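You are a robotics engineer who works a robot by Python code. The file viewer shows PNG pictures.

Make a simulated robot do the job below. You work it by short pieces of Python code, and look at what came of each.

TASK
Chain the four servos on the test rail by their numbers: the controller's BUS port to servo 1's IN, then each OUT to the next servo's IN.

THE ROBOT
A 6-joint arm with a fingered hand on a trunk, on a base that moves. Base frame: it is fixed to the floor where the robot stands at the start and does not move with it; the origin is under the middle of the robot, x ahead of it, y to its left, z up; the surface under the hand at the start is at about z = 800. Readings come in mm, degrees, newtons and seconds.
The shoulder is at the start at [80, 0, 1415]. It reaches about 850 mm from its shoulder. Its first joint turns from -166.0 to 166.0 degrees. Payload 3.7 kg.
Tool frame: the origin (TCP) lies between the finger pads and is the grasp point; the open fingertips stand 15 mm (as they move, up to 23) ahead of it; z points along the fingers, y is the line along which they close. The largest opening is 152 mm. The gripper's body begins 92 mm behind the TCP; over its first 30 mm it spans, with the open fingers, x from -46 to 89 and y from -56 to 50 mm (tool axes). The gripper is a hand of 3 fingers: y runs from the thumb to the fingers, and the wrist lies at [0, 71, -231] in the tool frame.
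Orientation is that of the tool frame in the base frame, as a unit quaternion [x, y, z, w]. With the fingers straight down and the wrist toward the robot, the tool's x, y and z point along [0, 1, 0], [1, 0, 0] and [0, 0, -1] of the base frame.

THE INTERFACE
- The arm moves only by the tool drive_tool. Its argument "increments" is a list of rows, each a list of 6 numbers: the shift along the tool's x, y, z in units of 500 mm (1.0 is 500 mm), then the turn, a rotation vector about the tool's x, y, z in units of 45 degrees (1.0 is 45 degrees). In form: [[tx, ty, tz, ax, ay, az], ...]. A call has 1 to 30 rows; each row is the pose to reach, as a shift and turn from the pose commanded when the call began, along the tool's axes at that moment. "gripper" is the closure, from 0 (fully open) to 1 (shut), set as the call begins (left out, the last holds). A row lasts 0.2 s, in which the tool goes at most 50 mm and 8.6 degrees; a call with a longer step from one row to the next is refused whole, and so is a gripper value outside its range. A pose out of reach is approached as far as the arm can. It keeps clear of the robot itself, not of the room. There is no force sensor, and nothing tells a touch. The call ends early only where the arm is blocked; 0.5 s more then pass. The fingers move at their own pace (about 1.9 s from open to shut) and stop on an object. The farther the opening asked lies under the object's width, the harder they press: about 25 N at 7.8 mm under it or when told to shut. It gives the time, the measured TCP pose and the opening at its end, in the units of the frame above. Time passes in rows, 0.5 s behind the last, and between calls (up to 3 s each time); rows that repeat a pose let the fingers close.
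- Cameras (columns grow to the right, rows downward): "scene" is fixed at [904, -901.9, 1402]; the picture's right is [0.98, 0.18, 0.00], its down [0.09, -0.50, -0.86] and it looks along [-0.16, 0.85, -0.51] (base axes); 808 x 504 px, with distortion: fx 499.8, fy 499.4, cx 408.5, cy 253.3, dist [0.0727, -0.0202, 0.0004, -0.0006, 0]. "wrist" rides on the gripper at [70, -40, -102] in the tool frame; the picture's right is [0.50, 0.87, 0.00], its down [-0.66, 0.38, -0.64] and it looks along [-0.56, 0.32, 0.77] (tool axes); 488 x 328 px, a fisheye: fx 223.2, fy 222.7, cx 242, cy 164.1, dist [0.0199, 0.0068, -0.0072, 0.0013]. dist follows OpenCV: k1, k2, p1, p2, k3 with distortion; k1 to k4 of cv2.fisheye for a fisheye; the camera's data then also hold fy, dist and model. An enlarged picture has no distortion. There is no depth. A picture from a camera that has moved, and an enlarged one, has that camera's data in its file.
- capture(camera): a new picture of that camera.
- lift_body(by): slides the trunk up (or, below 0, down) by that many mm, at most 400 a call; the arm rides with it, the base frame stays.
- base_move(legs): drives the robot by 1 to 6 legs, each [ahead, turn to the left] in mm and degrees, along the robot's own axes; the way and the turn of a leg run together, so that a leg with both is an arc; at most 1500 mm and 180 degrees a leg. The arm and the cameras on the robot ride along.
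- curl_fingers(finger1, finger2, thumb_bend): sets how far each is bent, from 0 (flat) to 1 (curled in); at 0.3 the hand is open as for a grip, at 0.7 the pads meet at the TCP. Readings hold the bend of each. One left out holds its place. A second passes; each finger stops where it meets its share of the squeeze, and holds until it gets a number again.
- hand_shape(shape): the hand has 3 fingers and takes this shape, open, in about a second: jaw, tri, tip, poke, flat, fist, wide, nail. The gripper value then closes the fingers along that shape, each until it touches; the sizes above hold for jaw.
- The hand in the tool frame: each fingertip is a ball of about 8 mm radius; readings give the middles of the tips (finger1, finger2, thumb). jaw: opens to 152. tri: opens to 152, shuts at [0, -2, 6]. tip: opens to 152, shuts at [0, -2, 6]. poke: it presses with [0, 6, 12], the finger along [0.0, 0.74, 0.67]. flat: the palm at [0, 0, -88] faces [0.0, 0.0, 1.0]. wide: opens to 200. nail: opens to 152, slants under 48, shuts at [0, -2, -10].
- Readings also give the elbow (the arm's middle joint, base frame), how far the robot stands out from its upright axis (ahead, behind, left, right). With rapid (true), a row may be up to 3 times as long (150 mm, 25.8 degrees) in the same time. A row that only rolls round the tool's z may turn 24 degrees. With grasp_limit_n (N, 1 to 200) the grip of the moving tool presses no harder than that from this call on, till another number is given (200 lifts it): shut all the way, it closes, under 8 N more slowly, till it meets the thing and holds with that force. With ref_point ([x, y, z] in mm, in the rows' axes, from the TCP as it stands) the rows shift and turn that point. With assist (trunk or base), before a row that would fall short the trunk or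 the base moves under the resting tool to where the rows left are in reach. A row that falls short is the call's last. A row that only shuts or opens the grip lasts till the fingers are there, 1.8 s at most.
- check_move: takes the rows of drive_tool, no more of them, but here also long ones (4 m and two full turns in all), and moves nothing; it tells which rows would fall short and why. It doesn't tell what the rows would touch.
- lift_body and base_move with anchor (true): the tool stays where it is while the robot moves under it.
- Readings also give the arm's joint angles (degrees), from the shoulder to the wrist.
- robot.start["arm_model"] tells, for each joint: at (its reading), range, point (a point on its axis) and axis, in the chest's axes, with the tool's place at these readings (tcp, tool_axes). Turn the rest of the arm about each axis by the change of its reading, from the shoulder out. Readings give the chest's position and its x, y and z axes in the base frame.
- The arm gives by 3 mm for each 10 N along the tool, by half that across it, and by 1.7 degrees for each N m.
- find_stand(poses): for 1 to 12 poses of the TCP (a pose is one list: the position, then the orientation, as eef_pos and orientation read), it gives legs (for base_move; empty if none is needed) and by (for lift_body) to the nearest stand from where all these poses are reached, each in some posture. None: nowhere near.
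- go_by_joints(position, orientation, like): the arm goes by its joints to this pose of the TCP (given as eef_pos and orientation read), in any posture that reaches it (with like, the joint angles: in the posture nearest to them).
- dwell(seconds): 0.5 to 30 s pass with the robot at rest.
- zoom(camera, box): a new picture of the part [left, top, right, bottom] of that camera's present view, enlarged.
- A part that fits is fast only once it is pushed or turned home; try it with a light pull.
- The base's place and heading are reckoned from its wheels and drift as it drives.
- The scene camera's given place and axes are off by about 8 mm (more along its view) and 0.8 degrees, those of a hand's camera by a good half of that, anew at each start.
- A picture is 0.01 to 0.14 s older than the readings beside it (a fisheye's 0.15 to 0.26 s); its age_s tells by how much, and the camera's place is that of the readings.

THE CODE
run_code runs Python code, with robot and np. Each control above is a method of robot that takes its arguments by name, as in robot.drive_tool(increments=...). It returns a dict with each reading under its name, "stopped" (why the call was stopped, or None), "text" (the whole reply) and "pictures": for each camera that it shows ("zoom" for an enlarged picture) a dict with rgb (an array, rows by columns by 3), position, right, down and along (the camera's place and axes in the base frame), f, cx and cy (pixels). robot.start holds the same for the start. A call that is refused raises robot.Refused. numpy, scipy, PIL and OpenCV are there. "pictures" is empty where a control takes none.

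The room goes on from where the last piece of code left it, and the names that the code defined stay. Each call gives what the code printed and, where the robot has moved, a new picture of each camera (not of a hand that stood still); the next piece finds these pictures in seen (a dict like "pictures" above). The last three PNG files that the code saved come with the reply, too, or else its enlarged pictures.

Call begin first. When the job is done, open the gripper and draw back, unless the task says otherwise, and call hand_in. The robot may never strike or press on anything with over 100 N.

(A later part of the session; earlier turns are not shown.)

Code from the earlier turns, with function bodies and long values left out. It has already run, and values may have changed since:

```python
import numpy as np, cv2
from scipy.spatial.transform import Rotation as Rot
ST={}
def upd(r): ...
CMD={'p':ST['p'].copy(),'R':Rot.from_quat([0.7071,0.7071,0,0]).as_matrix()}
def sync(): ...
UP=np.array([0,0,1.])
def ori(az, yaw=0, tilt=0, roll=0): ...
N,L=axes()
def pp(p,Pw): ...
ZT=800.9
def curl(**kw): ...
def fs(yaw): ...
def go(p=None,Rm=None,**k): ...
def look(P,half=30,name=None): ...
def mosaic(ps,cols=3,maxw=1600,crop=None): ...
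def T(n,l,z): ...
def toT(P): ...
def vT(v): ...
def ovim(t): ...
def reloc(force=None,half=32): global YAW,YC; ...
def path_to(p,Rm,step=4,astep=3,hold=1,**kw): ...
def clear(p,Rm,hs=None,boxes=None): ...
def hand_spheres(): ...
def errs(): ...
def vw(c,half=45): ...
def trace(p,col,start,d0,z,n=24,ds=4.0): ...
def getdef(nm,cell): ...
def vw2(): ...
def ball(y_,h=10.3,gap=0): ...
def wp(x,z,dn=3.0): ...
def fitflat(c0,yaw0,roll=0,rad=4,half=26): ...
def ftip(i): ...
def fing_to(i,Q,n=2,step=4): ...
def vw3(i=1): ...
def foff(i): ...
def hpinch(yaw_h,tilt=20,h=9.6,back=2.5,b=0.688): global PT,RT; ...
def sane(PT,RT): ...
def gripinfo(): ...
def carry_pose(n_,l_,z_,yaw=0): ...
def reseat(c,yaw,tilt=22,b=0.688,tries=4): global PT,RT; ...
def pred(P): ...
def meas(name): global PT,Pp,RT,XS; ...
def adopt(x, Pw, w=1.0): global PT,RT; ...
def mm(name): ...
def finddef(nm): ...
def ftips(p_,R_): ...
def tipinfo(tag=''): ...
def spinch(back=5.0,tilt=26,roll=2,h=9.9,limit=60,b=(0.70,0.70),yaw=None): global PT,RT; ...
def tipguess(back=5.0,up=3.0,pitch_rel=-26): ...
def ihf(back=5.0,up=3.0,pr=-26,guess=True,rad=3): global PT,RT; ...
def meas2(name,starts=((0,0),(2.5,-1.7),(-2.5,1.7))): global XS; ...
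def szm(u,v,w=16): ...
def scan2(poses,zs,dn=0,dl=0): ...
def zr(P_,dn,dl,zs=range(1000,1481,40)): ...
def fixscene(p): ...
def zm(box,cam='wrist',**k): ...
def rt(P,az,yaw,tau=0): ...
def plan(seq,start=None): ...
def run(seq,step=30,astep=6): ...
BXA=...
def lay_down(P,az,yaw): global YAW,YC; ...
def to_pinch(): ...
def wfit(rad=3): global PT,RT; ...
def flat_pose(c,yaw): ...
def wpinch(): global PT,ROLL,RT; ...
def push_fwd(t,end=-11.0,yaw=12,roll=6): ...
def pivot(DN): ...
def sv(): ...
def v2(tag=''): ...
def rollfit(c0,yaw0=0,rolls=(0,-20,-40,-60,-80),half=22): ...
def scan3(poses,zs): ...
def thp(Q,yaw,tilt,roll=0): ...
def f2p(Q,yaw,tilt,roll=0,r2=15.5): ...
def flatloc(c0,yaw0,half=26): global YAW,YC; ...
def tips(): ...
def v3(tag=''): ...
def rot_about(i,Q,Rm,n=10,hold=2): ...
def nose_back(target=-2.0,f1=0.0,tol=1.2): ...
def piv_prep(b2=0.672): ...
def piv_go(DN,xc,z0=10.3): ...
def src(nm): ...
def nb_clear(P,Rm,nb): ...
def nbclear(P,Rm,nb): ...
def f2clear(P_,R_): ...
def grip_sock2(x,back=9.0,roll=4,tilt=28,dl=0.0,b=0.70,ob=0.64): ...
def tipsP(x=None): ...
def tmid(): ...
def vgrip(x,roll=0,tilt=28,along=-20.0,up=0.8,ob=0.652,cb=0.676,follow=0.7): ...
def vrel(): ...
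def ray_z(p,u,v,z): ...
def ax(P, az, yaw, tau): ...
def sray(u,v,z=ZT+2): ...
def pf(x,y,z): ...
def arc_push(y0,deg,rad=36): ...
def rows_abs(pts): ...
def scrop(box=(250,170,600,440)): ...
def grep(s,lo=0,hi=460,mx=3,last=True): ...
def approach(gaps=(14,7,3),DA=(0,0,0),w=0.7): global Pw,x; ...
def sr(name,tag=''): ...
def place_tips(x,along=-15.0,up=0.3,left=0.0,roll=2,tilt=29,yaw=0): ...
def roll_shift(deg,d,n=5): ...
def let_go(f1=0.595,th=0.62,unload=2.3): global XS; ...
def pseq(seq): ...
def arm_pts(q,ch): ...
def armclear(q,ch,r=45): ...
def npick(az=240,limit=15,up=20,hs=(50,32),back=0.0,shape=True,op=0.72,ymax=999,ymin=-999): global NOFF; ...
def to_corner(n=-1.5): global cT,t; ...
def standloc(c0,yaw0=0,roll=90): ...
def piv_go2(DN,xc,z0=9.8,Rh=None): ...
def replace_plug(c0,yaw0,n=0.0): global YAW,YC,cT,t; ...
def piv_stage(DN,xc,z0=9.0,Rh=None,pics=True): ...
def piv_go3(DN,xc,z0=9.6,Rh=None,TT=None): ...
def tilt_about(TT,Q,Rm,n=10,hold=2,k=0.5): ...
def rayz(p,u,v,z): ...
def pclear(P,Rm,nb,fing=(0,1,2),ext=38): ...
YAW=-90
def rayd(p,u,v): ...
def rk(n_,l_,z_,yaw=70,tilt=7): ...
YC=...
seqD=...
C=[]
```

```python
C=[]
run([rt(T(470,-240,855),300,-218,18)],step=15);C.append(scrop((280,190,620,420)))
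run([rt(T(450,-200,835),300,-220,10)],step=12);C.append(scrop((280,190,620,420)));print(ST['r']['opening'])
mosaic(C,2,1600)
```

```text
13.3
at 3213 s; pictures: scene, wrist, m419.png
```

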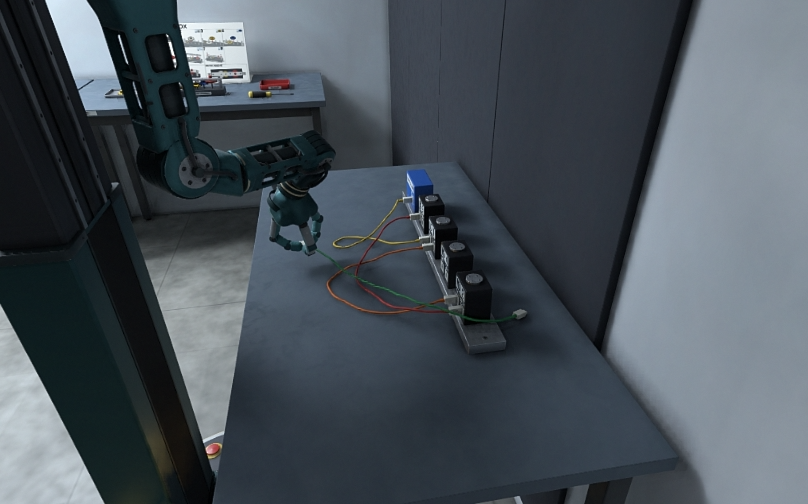

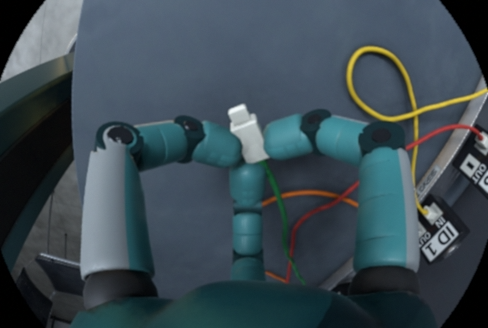

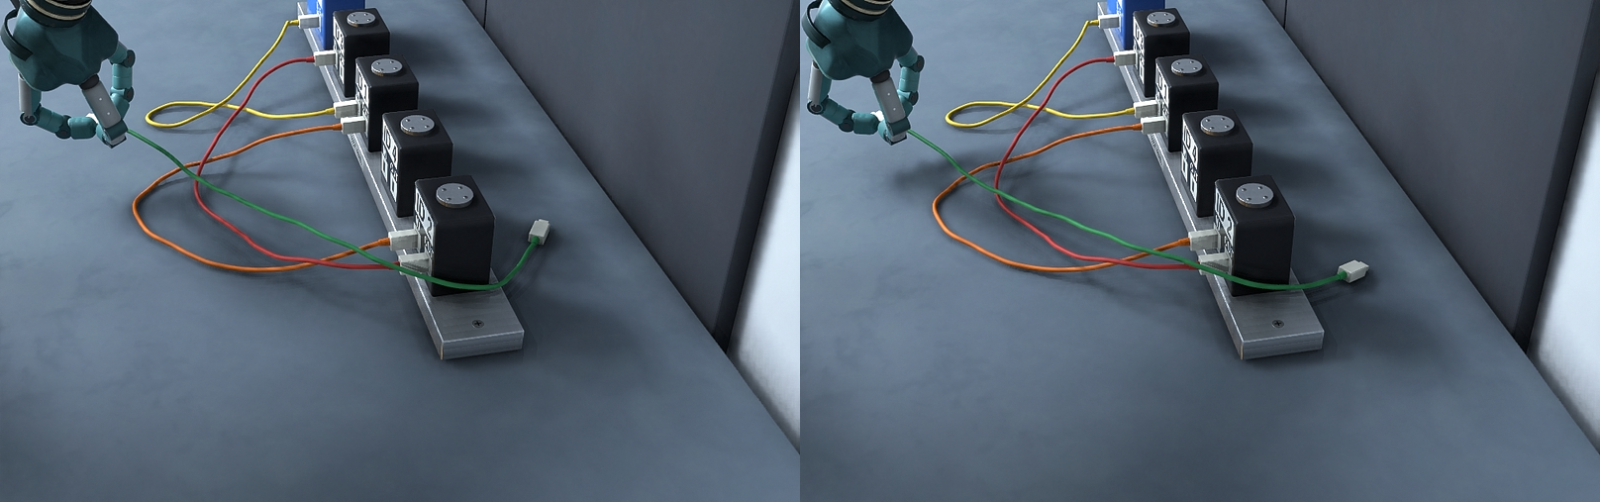

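```python
p=szm(516,316,26);mosaic([p]);print(toT(rayz(p,470,220,ZT+7)))
```

```text
[ 847.   -467.12  807.9 ]
at 3213 s; pictures: m420.png
```

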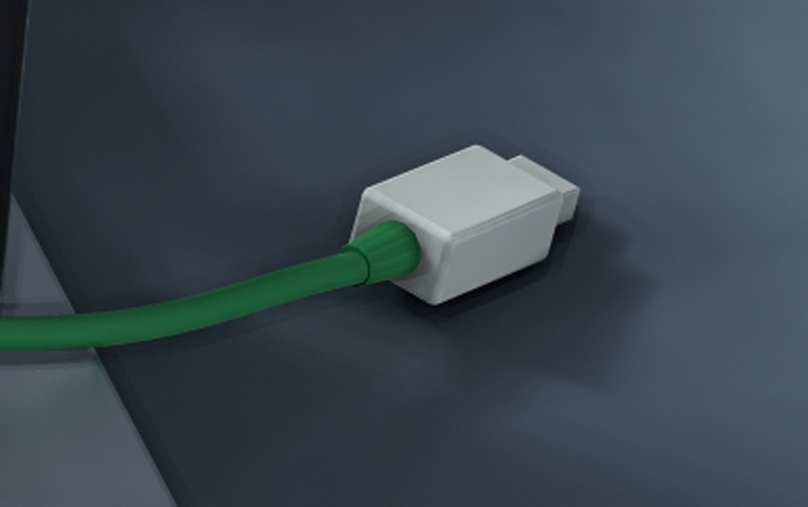

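```python
go(*rt(T(452,-203,820),300,-220,0),step=6,quiet=True)
t=lay_down(T(453,-205,815),300,140);GRpos=(YC.copy(),YAW)
GF=T(847,-467,ZT+5)
seqE=[rt(T(500,-200,885),300,100,5),rt(T(560,-210,905),300,60,5),rt(T(600,-260,915),300,22,7),rt(T(620,-390,928),300,-12,8),rt(T(605,-520,920),300,-25,7),rt(T(660,-650,915),300,-28,2),('c',1370),rt(T(790,-650,900),300,-30,0),('c',1260),rt(T(860,-610,880),300,-30,0),rt(T(852,-470,858),300,-30,0),(GF-UP*6,ori(300,-30,0))]
ok,s_=plan(seqE);print(ok,armclear(s_[0],s_[3]))
seqF=[rt(T(850,-500,830),300,-35),rt(T(850,-585,835),300,-40),rt(T(790,-650,830),300,-45),('c',1340),rt(T(680,-665,825),300,-48),('c',1385),rt(T(620,-650,820),300,-50),rt(T(650,-597,815),300,-50)]
ok,s2=plan(seqF,s_);print(ok)
mosaic([ovim(t),scrop((280,190,620,420))],2,1400)
```

```text
plug [ 450.98 -196.49  805.55] [131.74   5.4   -0.67] 0.096 0.85
[ 500 -200  885] err 0.0 [-30  -6   0 102  40 -96  83] clear 152
[ 560 -210  905] err 0.0 [-24  -6   0 105  37 -78 112] clear 107
[ 600 -260  915] err 0.0 [-18 -10   0 110  25 -60 140] clear 86
[ 620 -390  928] err 0.0 [  4 -13   0 115  17 -57 154] clear 60
[ 605 -520  920] err 0.0 [ 30 -10   0 111  26 -62 140] clear 61
[ 660 -650  915] err 0.0 [ 42  13   0  85  29 -67 132] clear 65
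chest 1370 err 0.0 [ 42  16   0 102  27 -85 142]
[ 790 -650  900] err 0.0 [ 31  34   0  68  21 -68 147] clear 79
chest 1260 err 0.0 [ 31  40   0  83  19 -87 154]
[ 860 -610  880] err 0.0 [ 24  47   0  64  15 -74 157] clear 20
[ 852 -470  858] err 0.9 [  9  37   0  79   6 -76 172] clear 23
[ 847 -467  800] err 0.0 [  8  33   0  72   6 -66 172] clear 18
True 41
[ 850 -500  830] err 5.4 [ 12  36   0  74   6 -70 172] clear 23
[ 850 -585  835] err 0.0 [ 20  40   0  67   7 -68 170] clear 31
[ 790 -650  830] err 0.0 [ 29  34   0  77   9 -72 166] clear 20
chest 1340 err 0.0 [ 29  33   0  62  11 -56 163]
[ 680 -665  825] err 0.0 [ 38  17   0  88  14 -67 159] clear 41
chest 1385 err 0.0 [ 38  16   0  79  15 -58 156]
[ 620 -650  820] err 0.0 [ 42   6   0  91  16 -61 155] clear 82
[ 650 -597  815] err 0.0 [ 32   5   0  92   9 -58 166] clear 50
False
at 3220 s; pictures: scene, wrist, m421.png
```

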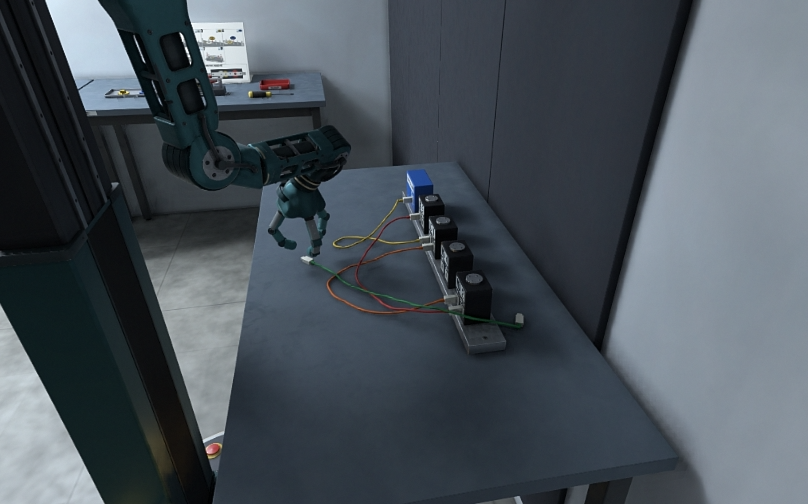

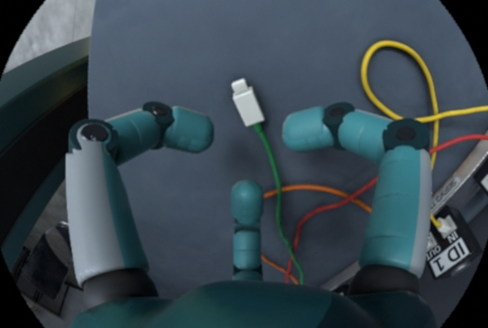

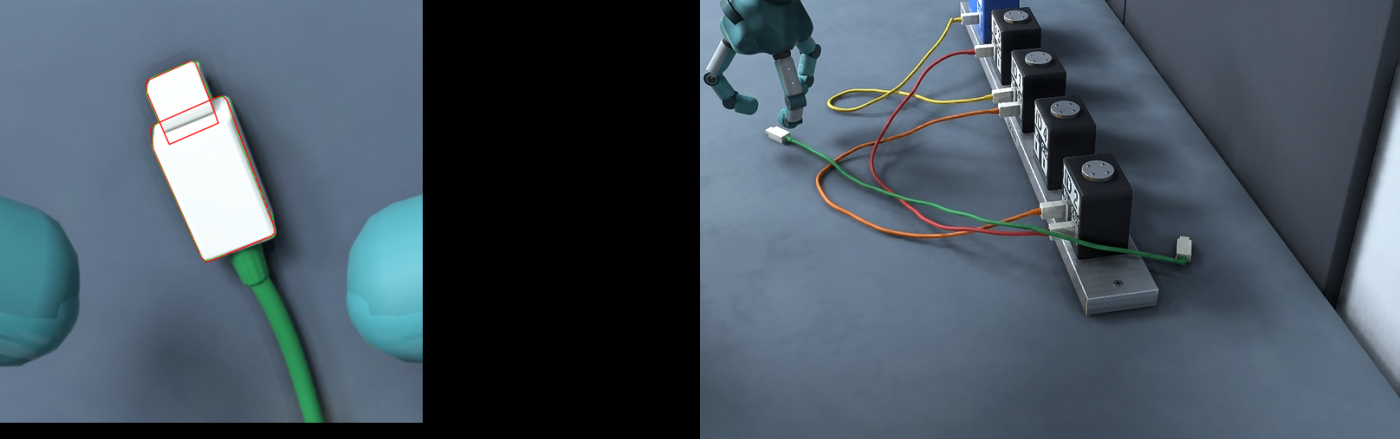

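```python
p=szm(516,318,22);mosaic([p]);GP=p
```

```text
at 3220 s; pictures: m422.png
```

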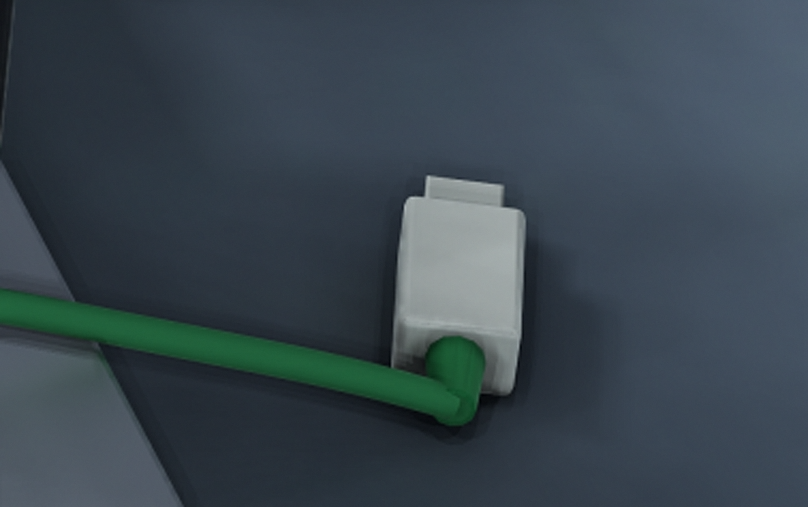

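```python
a_=rayz(GP,467,203,ZT+10);b_=rayz(GP,458,326,ZT+10);d=vT(a_-b_);print(toT((a_+b_)/2),np.degrees(np.arctan2(d[1],d[0])))
YC,YAW=GRpos[0].copy(),GRpos[1]
t=npick(300,limit=10,hs=(32,),shape=False,op=0.75,up=2.5)
C=[]
for k in range(2):
    path_to(CMD['p']+fs(128)[0]*8,CMD['R'],step=3,hold=2);upd(robot.dwell(seconds=0.5));C.append(szm(516,318,22))
mosaic(C,2,1400)
```

```text
[ 839.04 -483.93  810.9 ] 66.46134907425342
plug [ 450.24 -194.98  805.06] [130.02  10.69   4.88] 0.187 0.57
[-2.99 -1.87  1.8 ]
[[15.0, 8.6, -11.1], [-14.6, 8.6, -10.5], [0.5, -16.8, -11.1]] 18.9
at 3232 s; pictures: scene, wrist, m423.png
```

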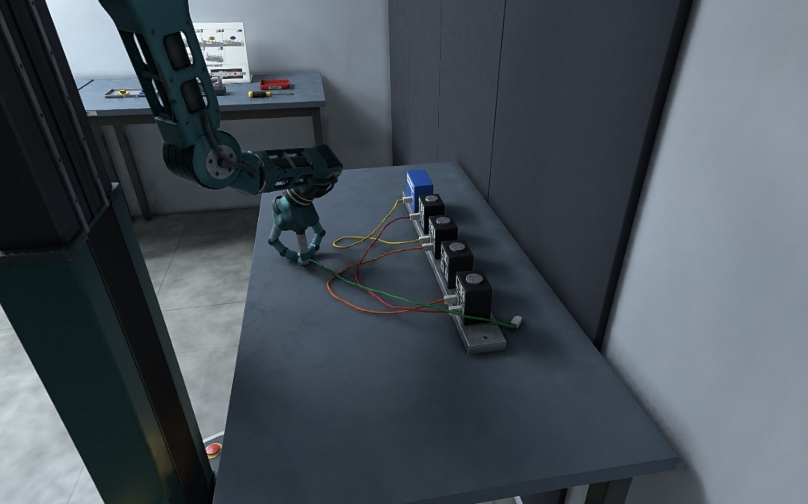

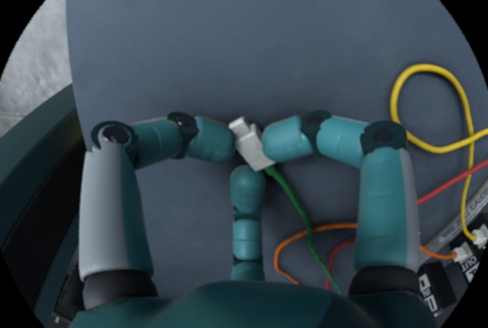

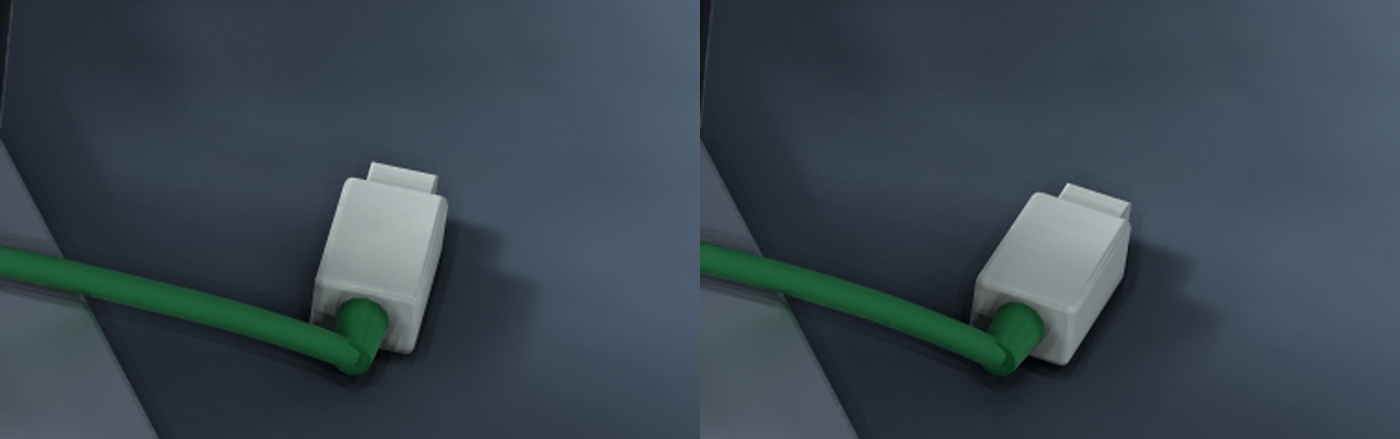

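```python
GP=C[1]
k=808/700
a_=rayz(GP,(1082-700)*k,206*k,ZT+10);b_=rayz(GP,(1024-700)*k,293*k,ZT+10);d=vT(a_-b_);GF=(a_+b_)/2;GF[2]=ZT+5;GFY=np.degrees(np.arctan2(d[1],d[0]));print(toT(GF),GFY)
Pn=CMD['p'].copy()
go(np.r_[Pn[:2],ZT+0.5],hold=1,quiet=True);go(CMD['p'],hold=6,gripper=0.75,grasp_limit_n=30,quiet=True)
go(CMD['p']+UP*30,step=6,hold=1,quiet=True);YC=np.r_[Pn[:2],ZT+5];t=reloc(half=36);GRpos=(YC.copy(),YAW)
go(CMD['p'],hold=3,gripper=0.77,quiet=True)
seqE=[rt(T(500,-200,885),300,100,5),rt(T(560,-210,905),300,60,5),rt(T(600,-260,915),300,22,7),rt(T(620,-390,928),300,-12,8),rt(T(605,-520,920),300,-22,7),rt(T(660,-650,915),300,-22,2),('c',1370),rt(T(790,-650,900),300,-22,0),('c',1280),rt(T(856,-610,880),300,-22,0),rt(T(848,-497,858),300,-22,0)]
ok,s_=plan(seqE);print(ok,armclear(s_[0],s_[3]))
assert ok
run(seqE[:6]);
mosaic([ovim(t),szm(516,318,22)],2,1300)
```

```text
[ 831.27 -486.83  805.9 ] 48.3171392341458
plug [ 440.96 -185.68  805.79] [132.28  11.59  -1.72] 0.157 0.71
[ 500 -200  885] err 0.0 [-30  -6   0 102  40 -96  83] clear 152
[ 560 -210  905] err 0.0 [-24  -6   0 105  37 -78 112] clear 107
[ 600 -260  915] err 0.0 [-18 -10   0 110  25 -60 140] clear 89
[ 620 -390  928] err 0.0 [  4 -13   0 115  17 -57 154] clear 63
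[ 605 -520  920] err 0.0 [ 31 -10   0 111  28 -63 136] clear 64
[ 660 -650  915] err 0.0 [ 43  14   0  84  32 -70 125] clear 66
chest 1370 err 0.0 [ 43  17   0 101  30 -88 136]
[ 790 -650  900] err 0.0 [ 32  36   0  66  26 -71 138] clear 84
chest 1280 err 0.0 [ 32  39   0  79  24 -86 145]
[ 856 -610  880] err 0.0 [ 25  46   0  61  21 -73 147] clear 26
[ 848 -497  858] err 0.0 [ 13  36   0  75  14 -74 160] clear 17
True 90
at 3247 s; pictures: scene, wrist, m424.png
```

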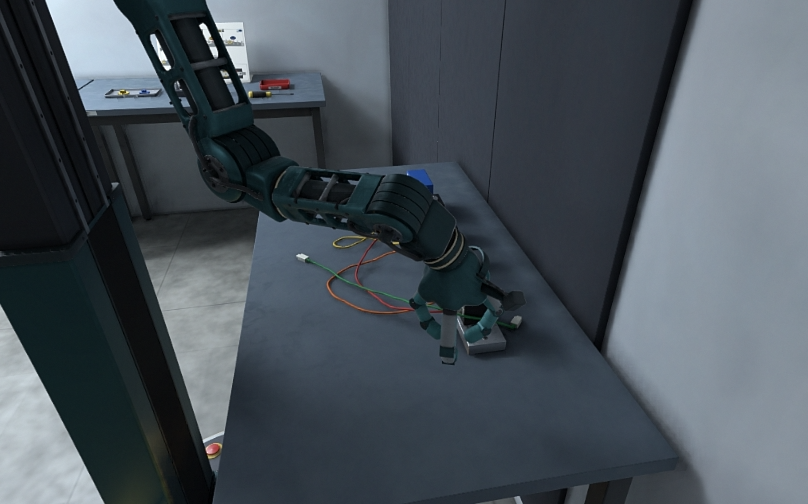

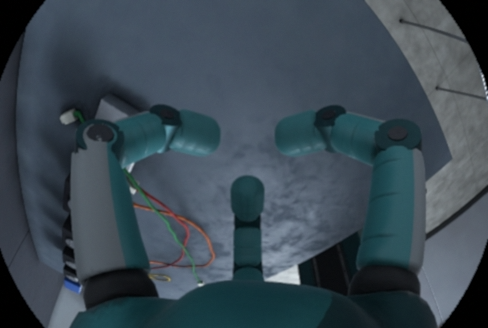

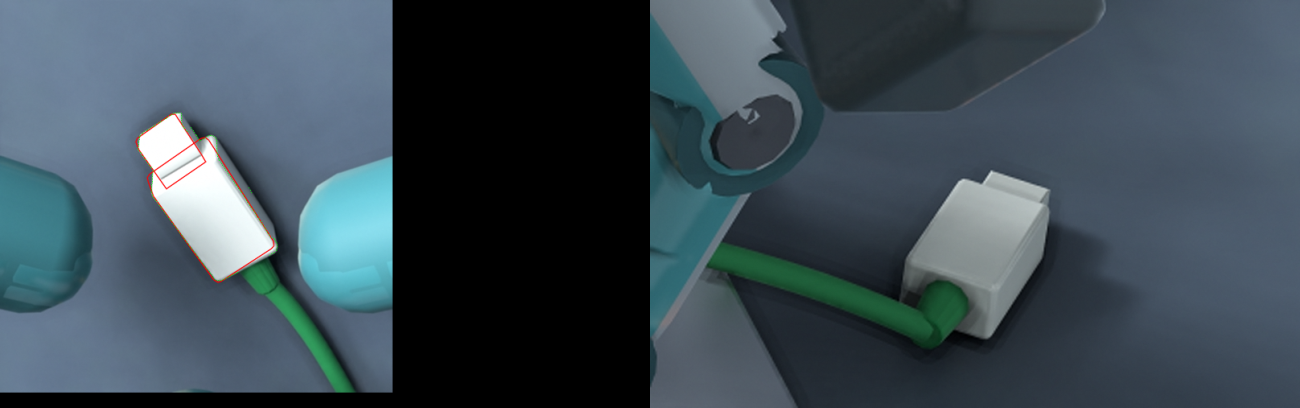

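```python
run(seqE[6:10]);sync()
go(*seqE[10],step=15,hold=2,quiet=True)
YC=GF.copy();YAW=GFY;t=reloc(force=0,half=34)
p2=look(T(778,-470,860),60)
im=np.ascontiguousarray(p2['rgb'].copy())
for l_ in(-435,-510):
    q=pp(p2,np.array([T(778,l_,z_) for z_ in (819,896)]));cv2.line(im,tuple(q[0].astype(int)),tuple(q[1].astype(int)),(255,0,0),1)
q=pp(p2,np.array([T(778,l_,819) for l_ in (-435,-510)]));cv2.line(im,tuple(q[0].astype(int)),tuple(q[1].astype(int)),(255,0,0),1)
mosaic([ovim(t),im],2,1200)
```

```text
tcp(T) [ 662.54 -650.58  915.5 ] err [ 2.54 -0.58  0.5 ] 0.43 deg q [ 42.6  16.8   0.  100.4  30.2 -87.8 135.8] open 34.5
chest [ 361.6 -285.8 1373.5]
tcp(T) [ 790.63 -650.1   900.1 ] err [ 0.63 -0.1   0.1 ] 0.62 deg q [ 31.9  39.7   0.   78.4  24.1 -86.  145.2] open 34.5
chest [ 361.2 -286.2 1278.5]
plug [ 830.48 -494.27  805.51] [49.42 -0.14 -3.52] 0.02 0.93
at 3256 s; pictures: scene, wrist, m425.png
```

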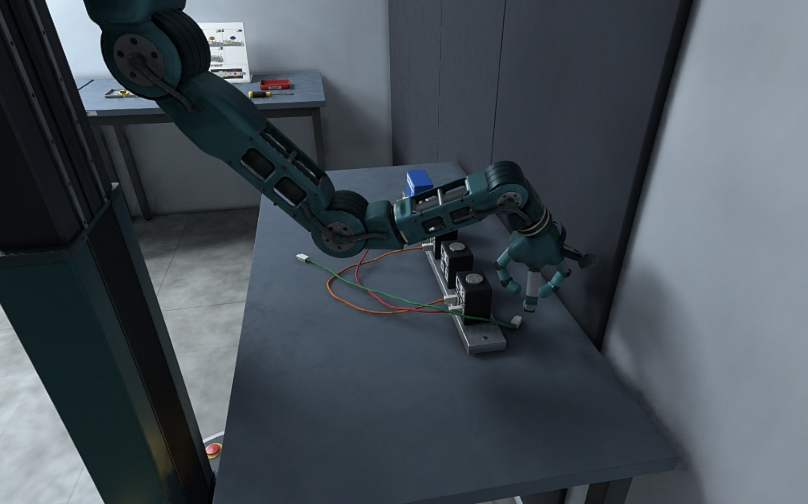

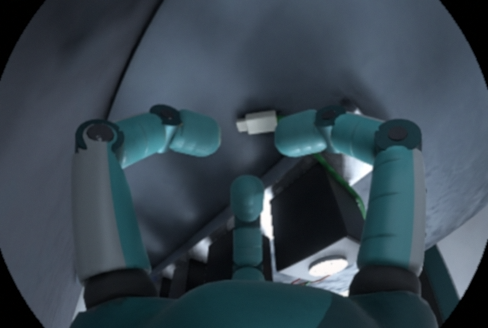

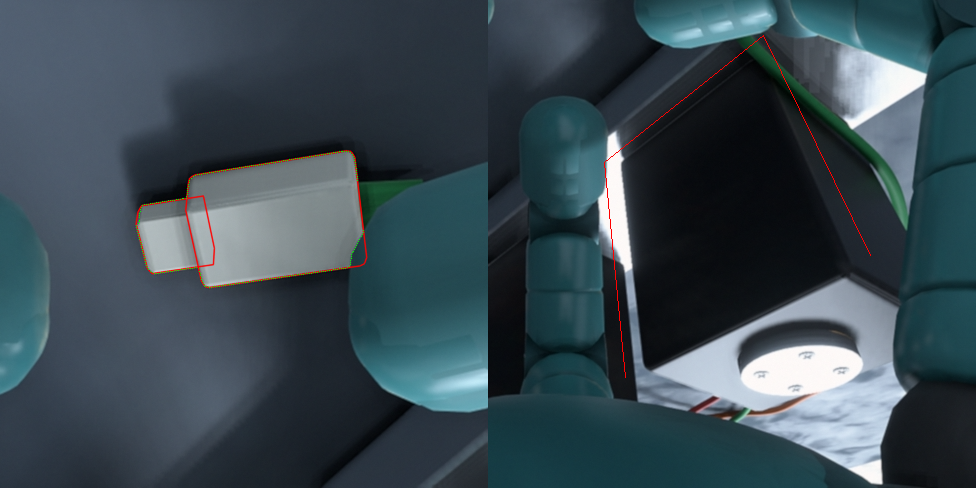

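```python
Rm=Rot.from_rotvec(L*np.radians(4)).as_matrix()@ori(300,-23,0);print(vT(-Rm[:,2]))
a=np.radians(150);NOFF=4.6*np.array([np.cos(a),np.sin(a),0]);G=YC-Rm@NOFF;G[2]=ZT-0.3
X,r=hand_spheres();Y=toT(G+X@Rm.T);print(np.round(Y[4:8]),np.round(Y[[0,4,8],2]-ZT,1),clear(G,Rm,None,BXA))
go(G+UP*34,Rm,step=6,hold=2,quiet=True);print(errs()[0]);t=reloc(force=0,half=34)
G=YC-Rm@NOFF;G[2]=ZT-0.3
go(G+UP*13,Rm,step=6,hold=2,quiet=True);print(errs()[0])
mosaic([ovim(t),look(YC,34),szm(505,300,36)],3,1700)
```

```text
[ 0.07 -0.    1.  ]
[[ 818. -477.  812.]
 [ 804. -458.  815.]
 [ 796. -446.  841.]
 [ 806. -457.  864.]] [10.4 10.7  8.2] 6.314801631441696
[-1.01 -0.45  0.3 ]
plug [ 829.44 -493.13  805.68] [49.61  0.66 -3.8 ] 0.011 0.99
[-1.04  0.87  1.  ]
at 3259 s; pictures: scene, wrist, m426.png
```

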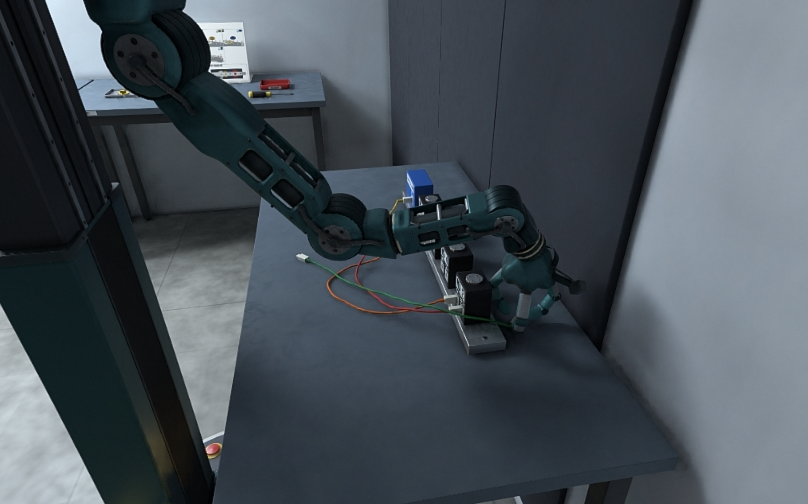

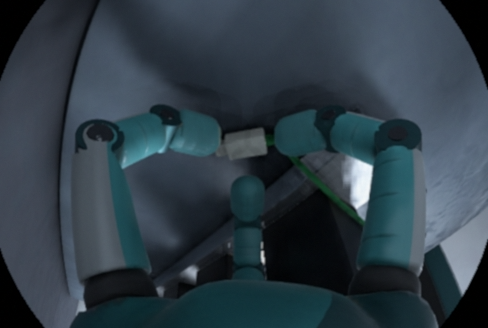

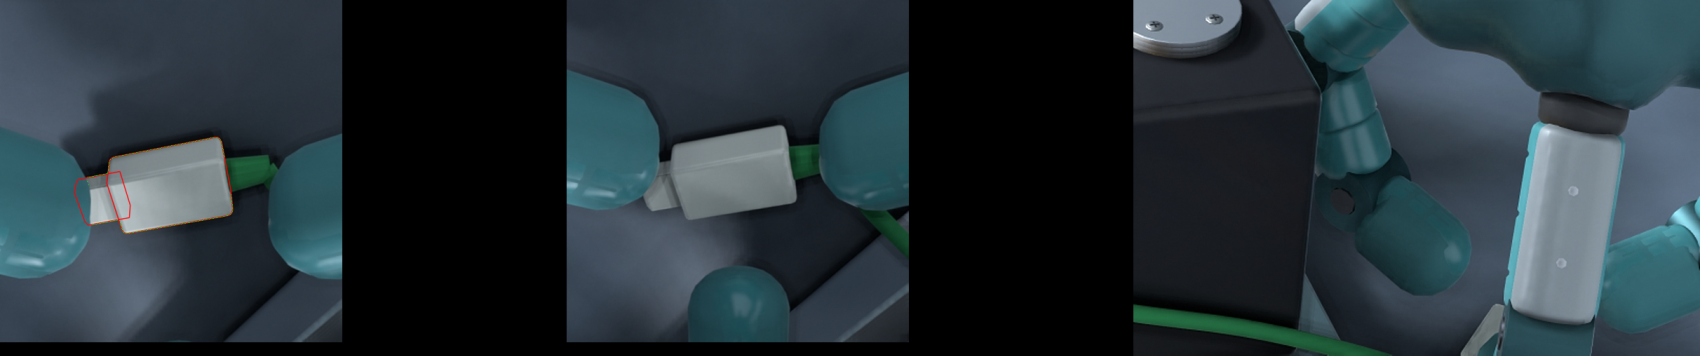

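```python
e=(ST['p']-CMD['p'])*[0.6,0.6,0];G2=G-e-UP*0.7
go(G2,Rm,step=3.5,hold=1,quiet=True);print(errs()[0])
r=go(G2,Rm,hold=8,gripper=1.0,grasp_limit_n=10,quiet=True)
r=go(G2+UP*12+N*6,Rm,step=4,hold=1,quiet=True);print(r['fingertips'],r['opening'])
mosaic([look(ST['p'],30),szm(510,315,30)],2,1300)
```

```text
[-0.28 -0.01  0.3 ]
[[11.9, 7.2, -11.4], [-16.5, 9.2, -9.3], [-0.3, -14.8, -10.5]] 16.0
at 3264 s; pictures: scene, wrist, m427.png
```

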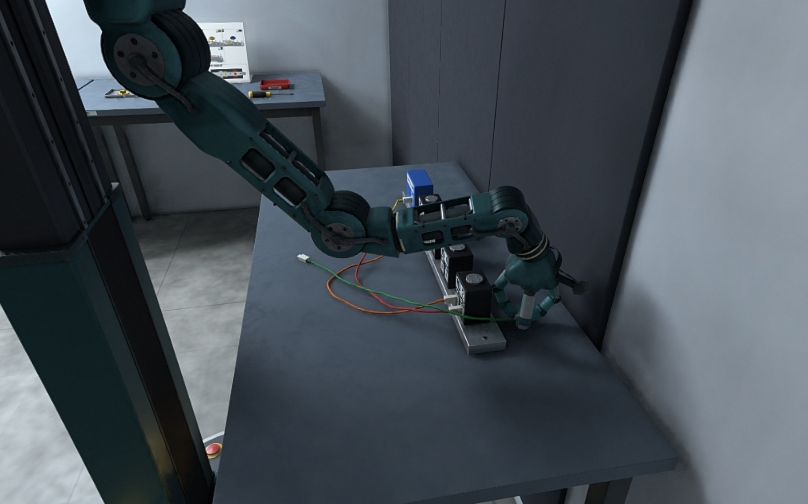

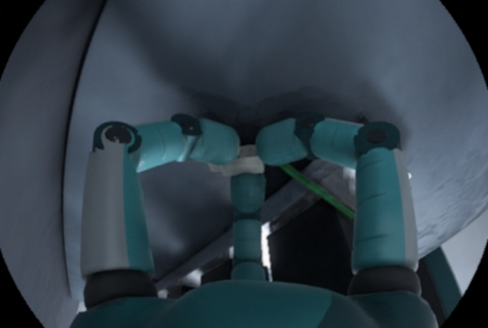

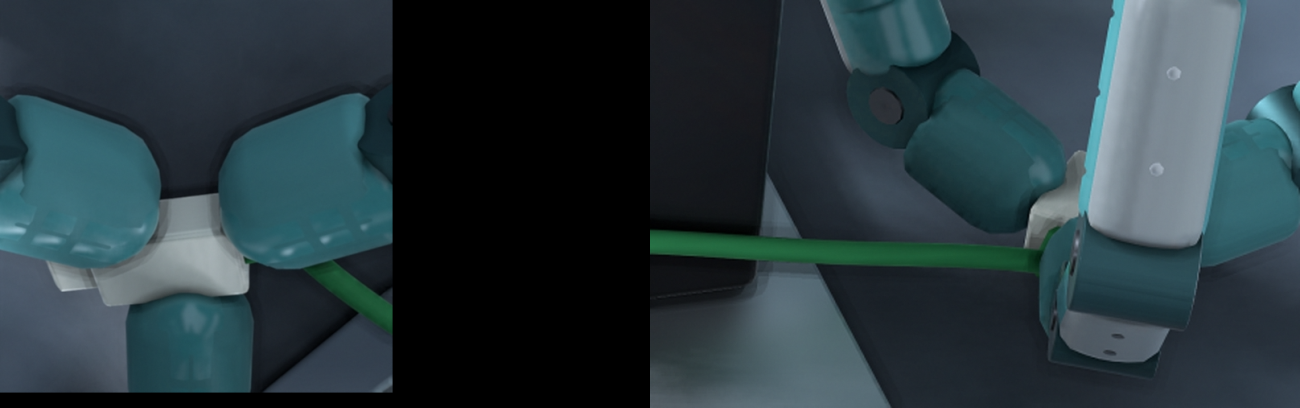

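```python
seqF=[rt(T(842,-520,832),300,-25),rt(T(835,-590,838),300,-32),rt(T(770,-642,836),300,-40),('c',1350),rt(T(680,-660,828),300,-44),('c',1390),rt(T(560,-660,824),300,-48),rt(T(590,-630,818),300,-48),rt(T(650,-597,815),300,-48)]
ok,s2=plan(seqF);print(ok);assert ok
C=[]
run(seqF[:3],step=15);C.append(scrop((280,190,620,420)))
run(seqF[3:7],step=18);sync();C.append(scrop((280,190,620,420)));print(ST['r']['opening'])
mosaic(C,2,1600)
```

```text
[ 842 -520  832] err 0.0 [ 15  35   0  72  14 -69 159] clear 15
[ 835 -590  838] err 0.0 [ 22  38   0  68  14 -68 159] clear 16
[ 770 -642  836] err 0.0 [ 30  30   0  81  13 -74 161] clear 23
chest 1350 err 0.0 [ 30  29   0  69  15 -60 157]
[ 680 -660  828] err 0.0 [ 39  16   0  87  17 -67 154] clear 46
chest 1390 err 0.0 [ 39  16   0  79  18 -59 151]
[ 560 -660  824] err 0.0 [ 52   1   0  98  23 -66 143] clear 97
[ 590 -630  818] err 0.0 [ 44   1   0  97  18 -62 151] clear 107
[ 650 -597  815] err 0.0 [ 32   5   0  91  11 -57 163] clear 48
True
tcp(T) [ 771.02 -642.59  835.2 ] err [ 1.02 -0.59 -0.8 ] 0.42 deg q [ 30.5  28.4   0.   68.8  15.3 -59.9 156.7] open 15.9
chest [ 362.  -285.4 1350.1]
tcp(T) [ 679.16 -659.39  825.  ] err [-0.84  0.61 -3.  ] 0.63 deg q [ 38.9  15.9   0.   78.7  18.8 -58.4 151. ] open 15.9
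chest [ 360.6 -285.7 1389.5]
15.9
at 3275 s; pictures: scene, wrist, m428.png
```

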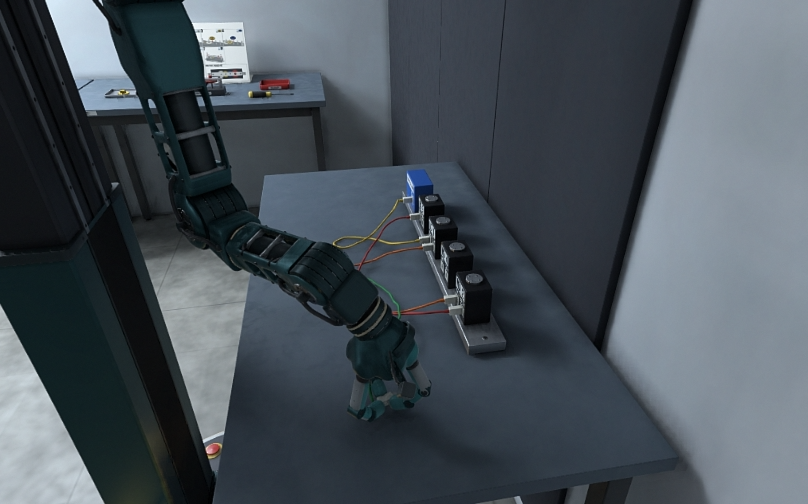

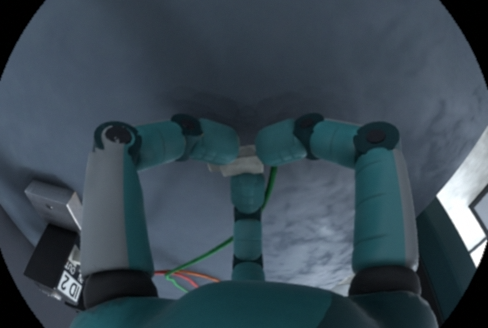

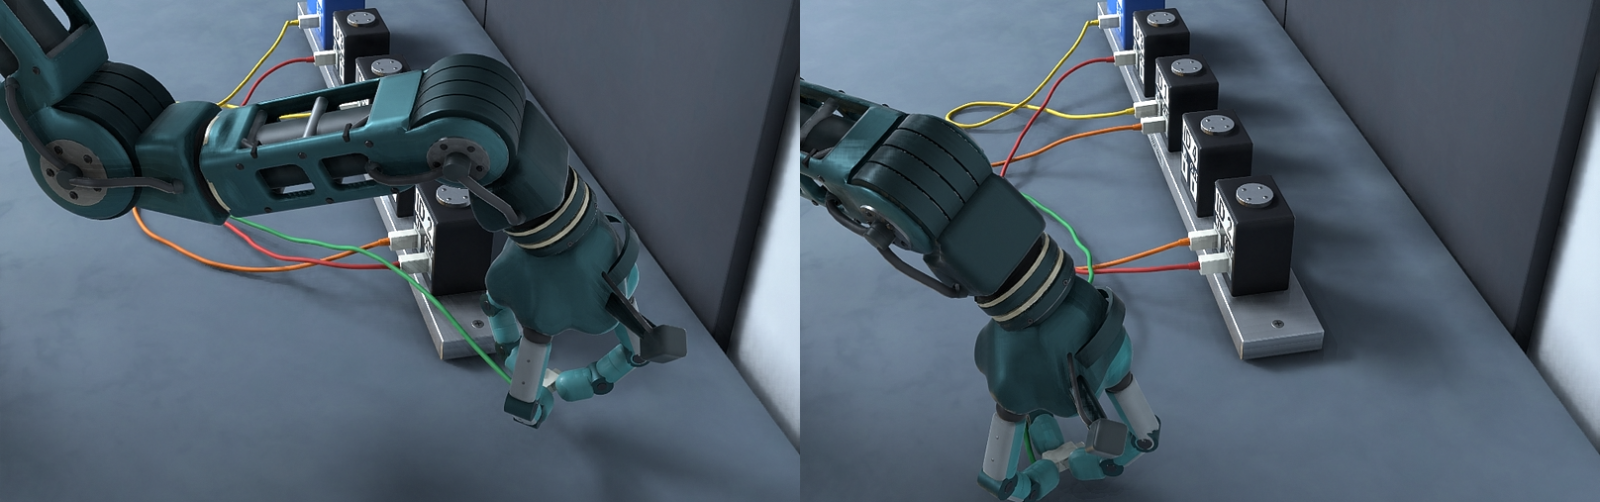

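```python
seqG=[rt(T(490,-690,818),300,-48),rt(T(520,-670,812),300,-48),rt(T(600,-630,811),300,-48),rt(T(665,-600,811),300,-48),rt(T(650,-600,810),300,-48)]
ok,s2=plan(seqG);print(ok);assert ok
run(seqG,step=15)
go(np.r_[CMD['p'][:2],ZT+0.5],step=4,hold=1,quiet=True);Pn=CMD['p'].copy()
go(CMD['p'],hold=6,gripper=0.72,grasp_limit_n=30,quiet=True)
go(CMD['p']+UP*12,step=6,quiet=True);go(CMD['p']+UP*28,ori(300,-30,0),step=10,hold=1,quiet=True)
YC=np.r_[Pn[:2],ZT+5];YAW=12;t=reloc(half=36)
mosaic([ovim(t),look(YC-N*50,90)],2,1200)
```

```text
[ 490 -690  818] err 0.0 [ 66  -1   0  99  30 -71 129] clear 182
[ 520 -670  812] err 0.0 [ 59  -1   0  98  27 -67 135] clear 180
[ 600 -630  811] err 0.0 [ 43   2   0  94  18 -60 152] clear 99
[ 665 -600  811] err 0.0 [ 32   8   0  87  10 -56 164] clear 45
[ 650 -600  810] err 0.0 [ 33   6   0  89  11 -56 162] clear 47
True
plug [ 649.03 -615.04  805.35] [30.33 -0.08  0.38] 0.019 1.0
at 3287 s; pictures: scene, wrist, m429.png
```

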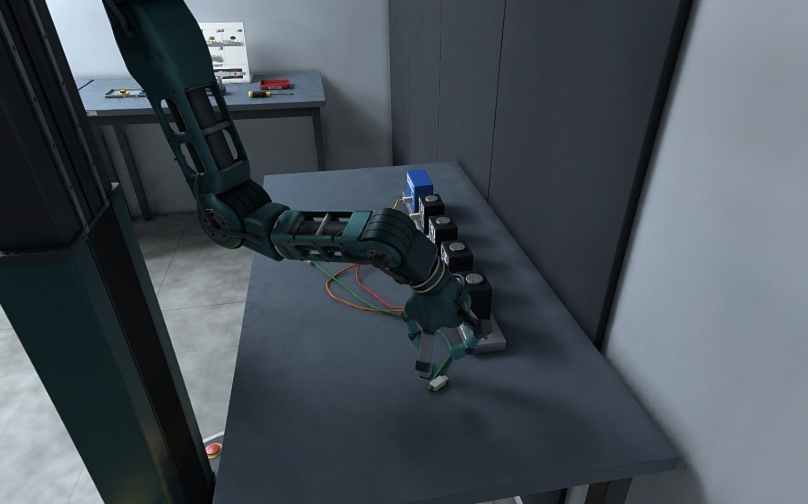

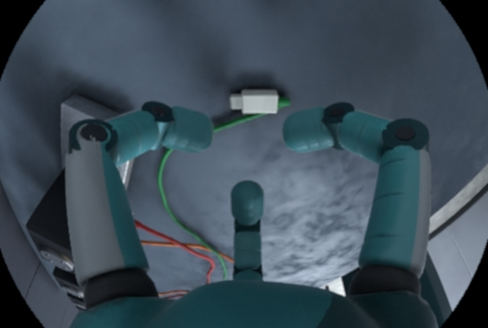

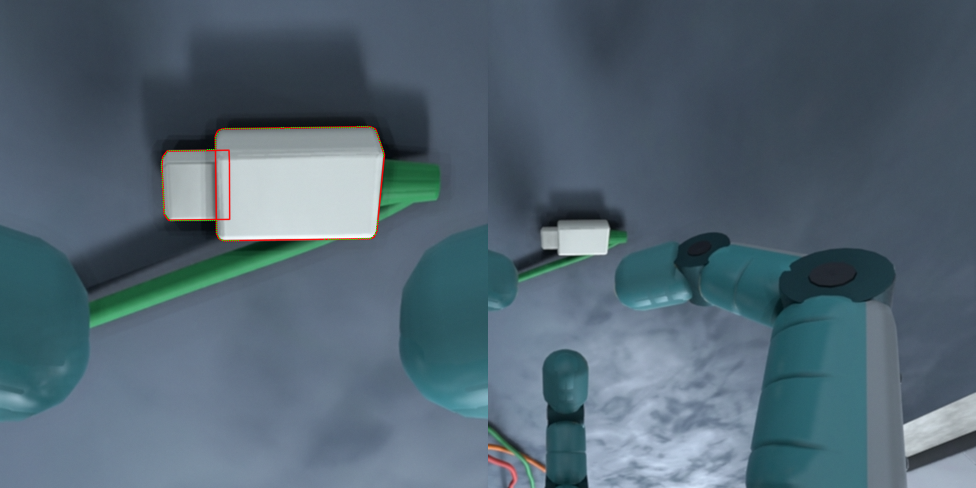

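```python
go(T(640,-600,870),ori(300,-30,0),step=10,hold=2,quiet=True)
p=look(T(650,-550,803),95);im=p['rgb'].astype(int)
g=(im[...,1]-im[...,0]>45)&(im[...,1]-im[...,2]>22)
vv,uu=np.nonzero(g);P_=np.array([toT(rayz(p,u,v,ZT+4)) for u,v in zip(uu[::5],vv[::5])])
for l_ in range(-630,-420,15):
    k=abs(P_[:,1]-l_)<3
    if k.any():print(l_,np.round(np.median(P_[k,0])),end=' | ')
mosaic([p,scrop((280,230,540,420))],2,1400)
```

```text
-630 632.0 | -615 635.0 | -600 649.0 | -585 661.0 | -570 670.0 | -510 689.0 | -495 683.0 | -480 676.0 | -465 666.0 | -450 651.0 | -435 623.0 |
at 3288 s; pictures: scene, wrist, m430.png
```

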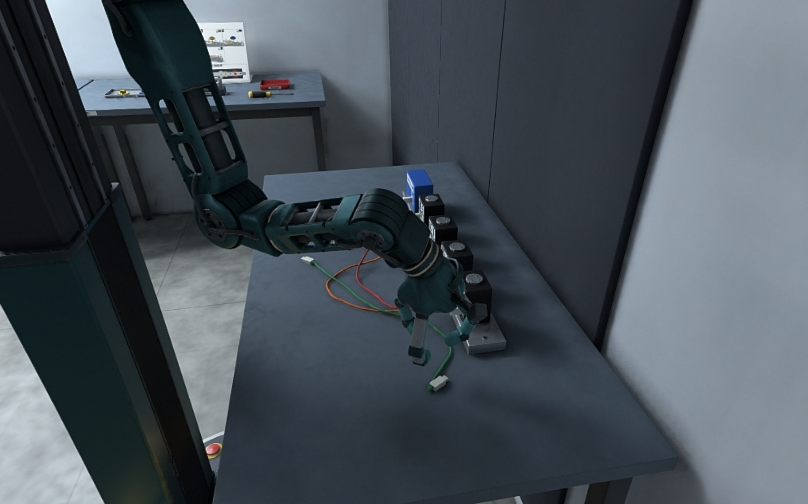

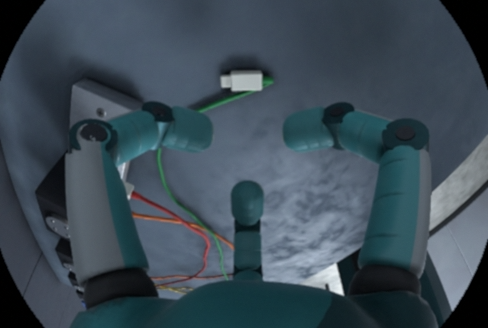

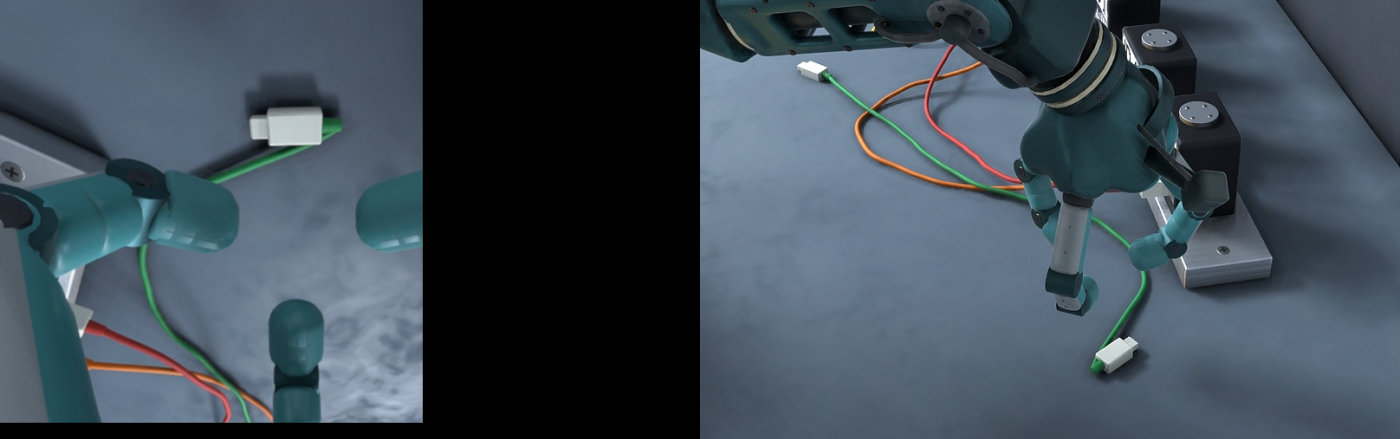

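```python
go(T(620,-600,870),ori(300,-30,0),step=10,hold=0,quiet=True)
upd(robot.curl_fingers(finger1=0.0,thumb_bend=0.38));upd(robot.dwell(seconds=0.8));curl(finger2=0.95);upd(robot.dwell(seconds=1.0));print(ST['r']['fingertips'])
TT=np.array(ST['r']['fingertips'][2])
def rk2(n_,l_,z_,yaw=-30):
    Rm=ori(300,yaw,0);return T(n_,l_,ZT+z_)-Rm@TT,Rm
seqH=[rk2(692,-566,40),rk2(692,-566,9.6),rk2(620,-566,9.6),rk2(570,-572,9.6),rk2(530,-580,9.6)]
ok,_=plan(seqH);print(ok,robot.check_move(increments=rows_abs(seqH))['text'][:200])
assert ok
go(*seqH[0],step=12,hold=2,quiet=True);e=ST['p']-CMD['p'];go(seqH[1][0]-e*0.6,seqH[1][1],step=5,hold=2,quiet=True);print(toT(ftip(2)))
C=[scrop((280,230,540,420))]
path_to(CMD['p']-N*72,CMD['R'],step=6,hold=2);print(toT(ftip(2)));C.append(scrop((280,230,540,420)))
mosaic(C,2,1500)
```

```text
tips [[98.7, 56.4, -12.0], [5.2, -3.5, -24.6], [0.2, -69.0, 5.6]] [0.03, 0.85, 0.4]
[[97.8, 56.1, -11.0], [17.7, -10.5, -37.2], [0.1, -70.3, 7.1]]
[ 622 -566  848] err 0.0 [ 34   0   0 104  22 -71 145] clear 24
[ 622 -566  818] err 0.0 [ 34   0   0  98  23 -65 142] clear 17
[ 550 -566  818] err 0.0 [ 44  -9   0 107  28 -69 133] clear 53
[ 500 -572  818] err 0.0 [ 54 -14   0 111  33 -74 123] clear 113
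[ 460 -580  818] err 0.0 [ 65 -17   0 113  36 -79 114] clear 159
True every row is in reach
fingertips at the last pose, as now bent (base frame): [[630.0, -477.0, 828.0], [663.0, -379.0, 854.0], [712.0, -340.0, 811.0]]
[ 692.04 -566.37  810.57]
[ 620.09 -565.78  812.18]
at 3300 s; pictures: scene, wrist, m431.png
```

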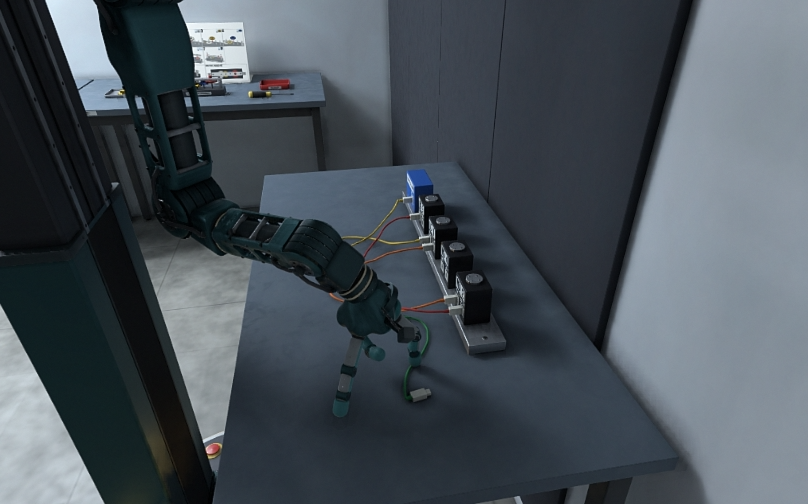

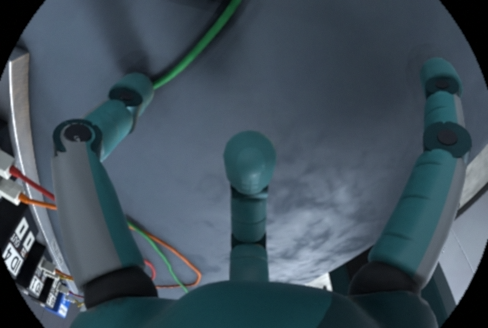

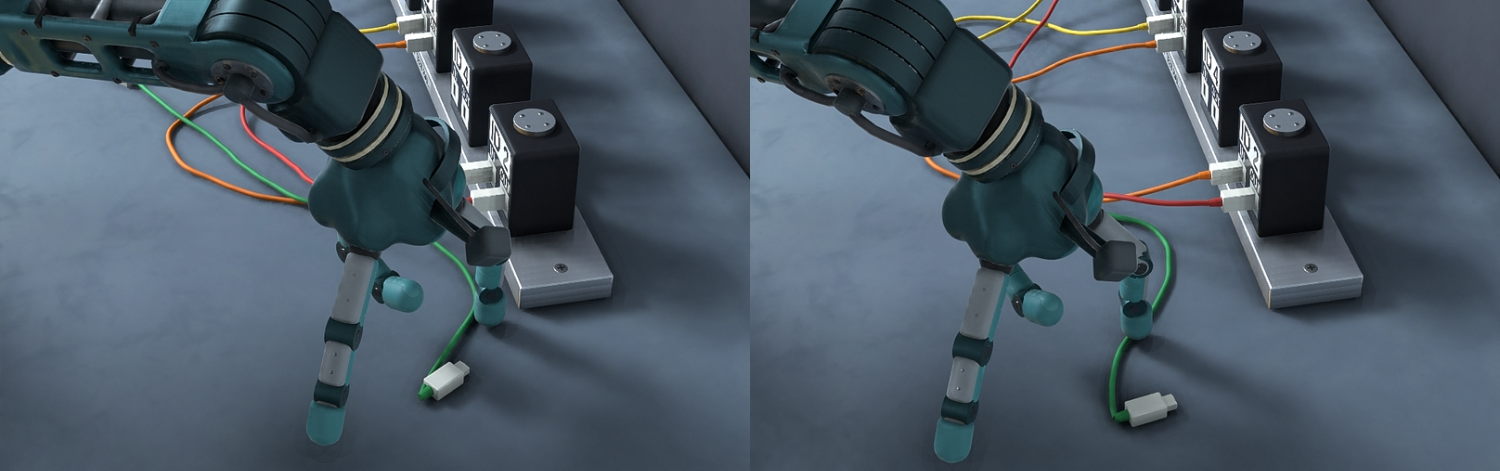

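```python
C=[]
for k in range(2):
    path_to(CMD['p']-N*42+L*4,CMD['R'],step=6,hold=2);print(toT(ftip(2)),errs()[0],ST['r']['bend']);C.append(scrop((280,230,540,420)))
mosaic(C,2,1500)
```

```text
[ 578.21 -562.72  813.26] [1.65 0.47 1.18] [0.05, 0.95, 0.4]
[ 534.94 -557.74  811.67] [ 0.4   1.26 -0.22] [0.05, 0.95, 0.4]
at 3305 s; pictures: scene, wrist, m432.png
```

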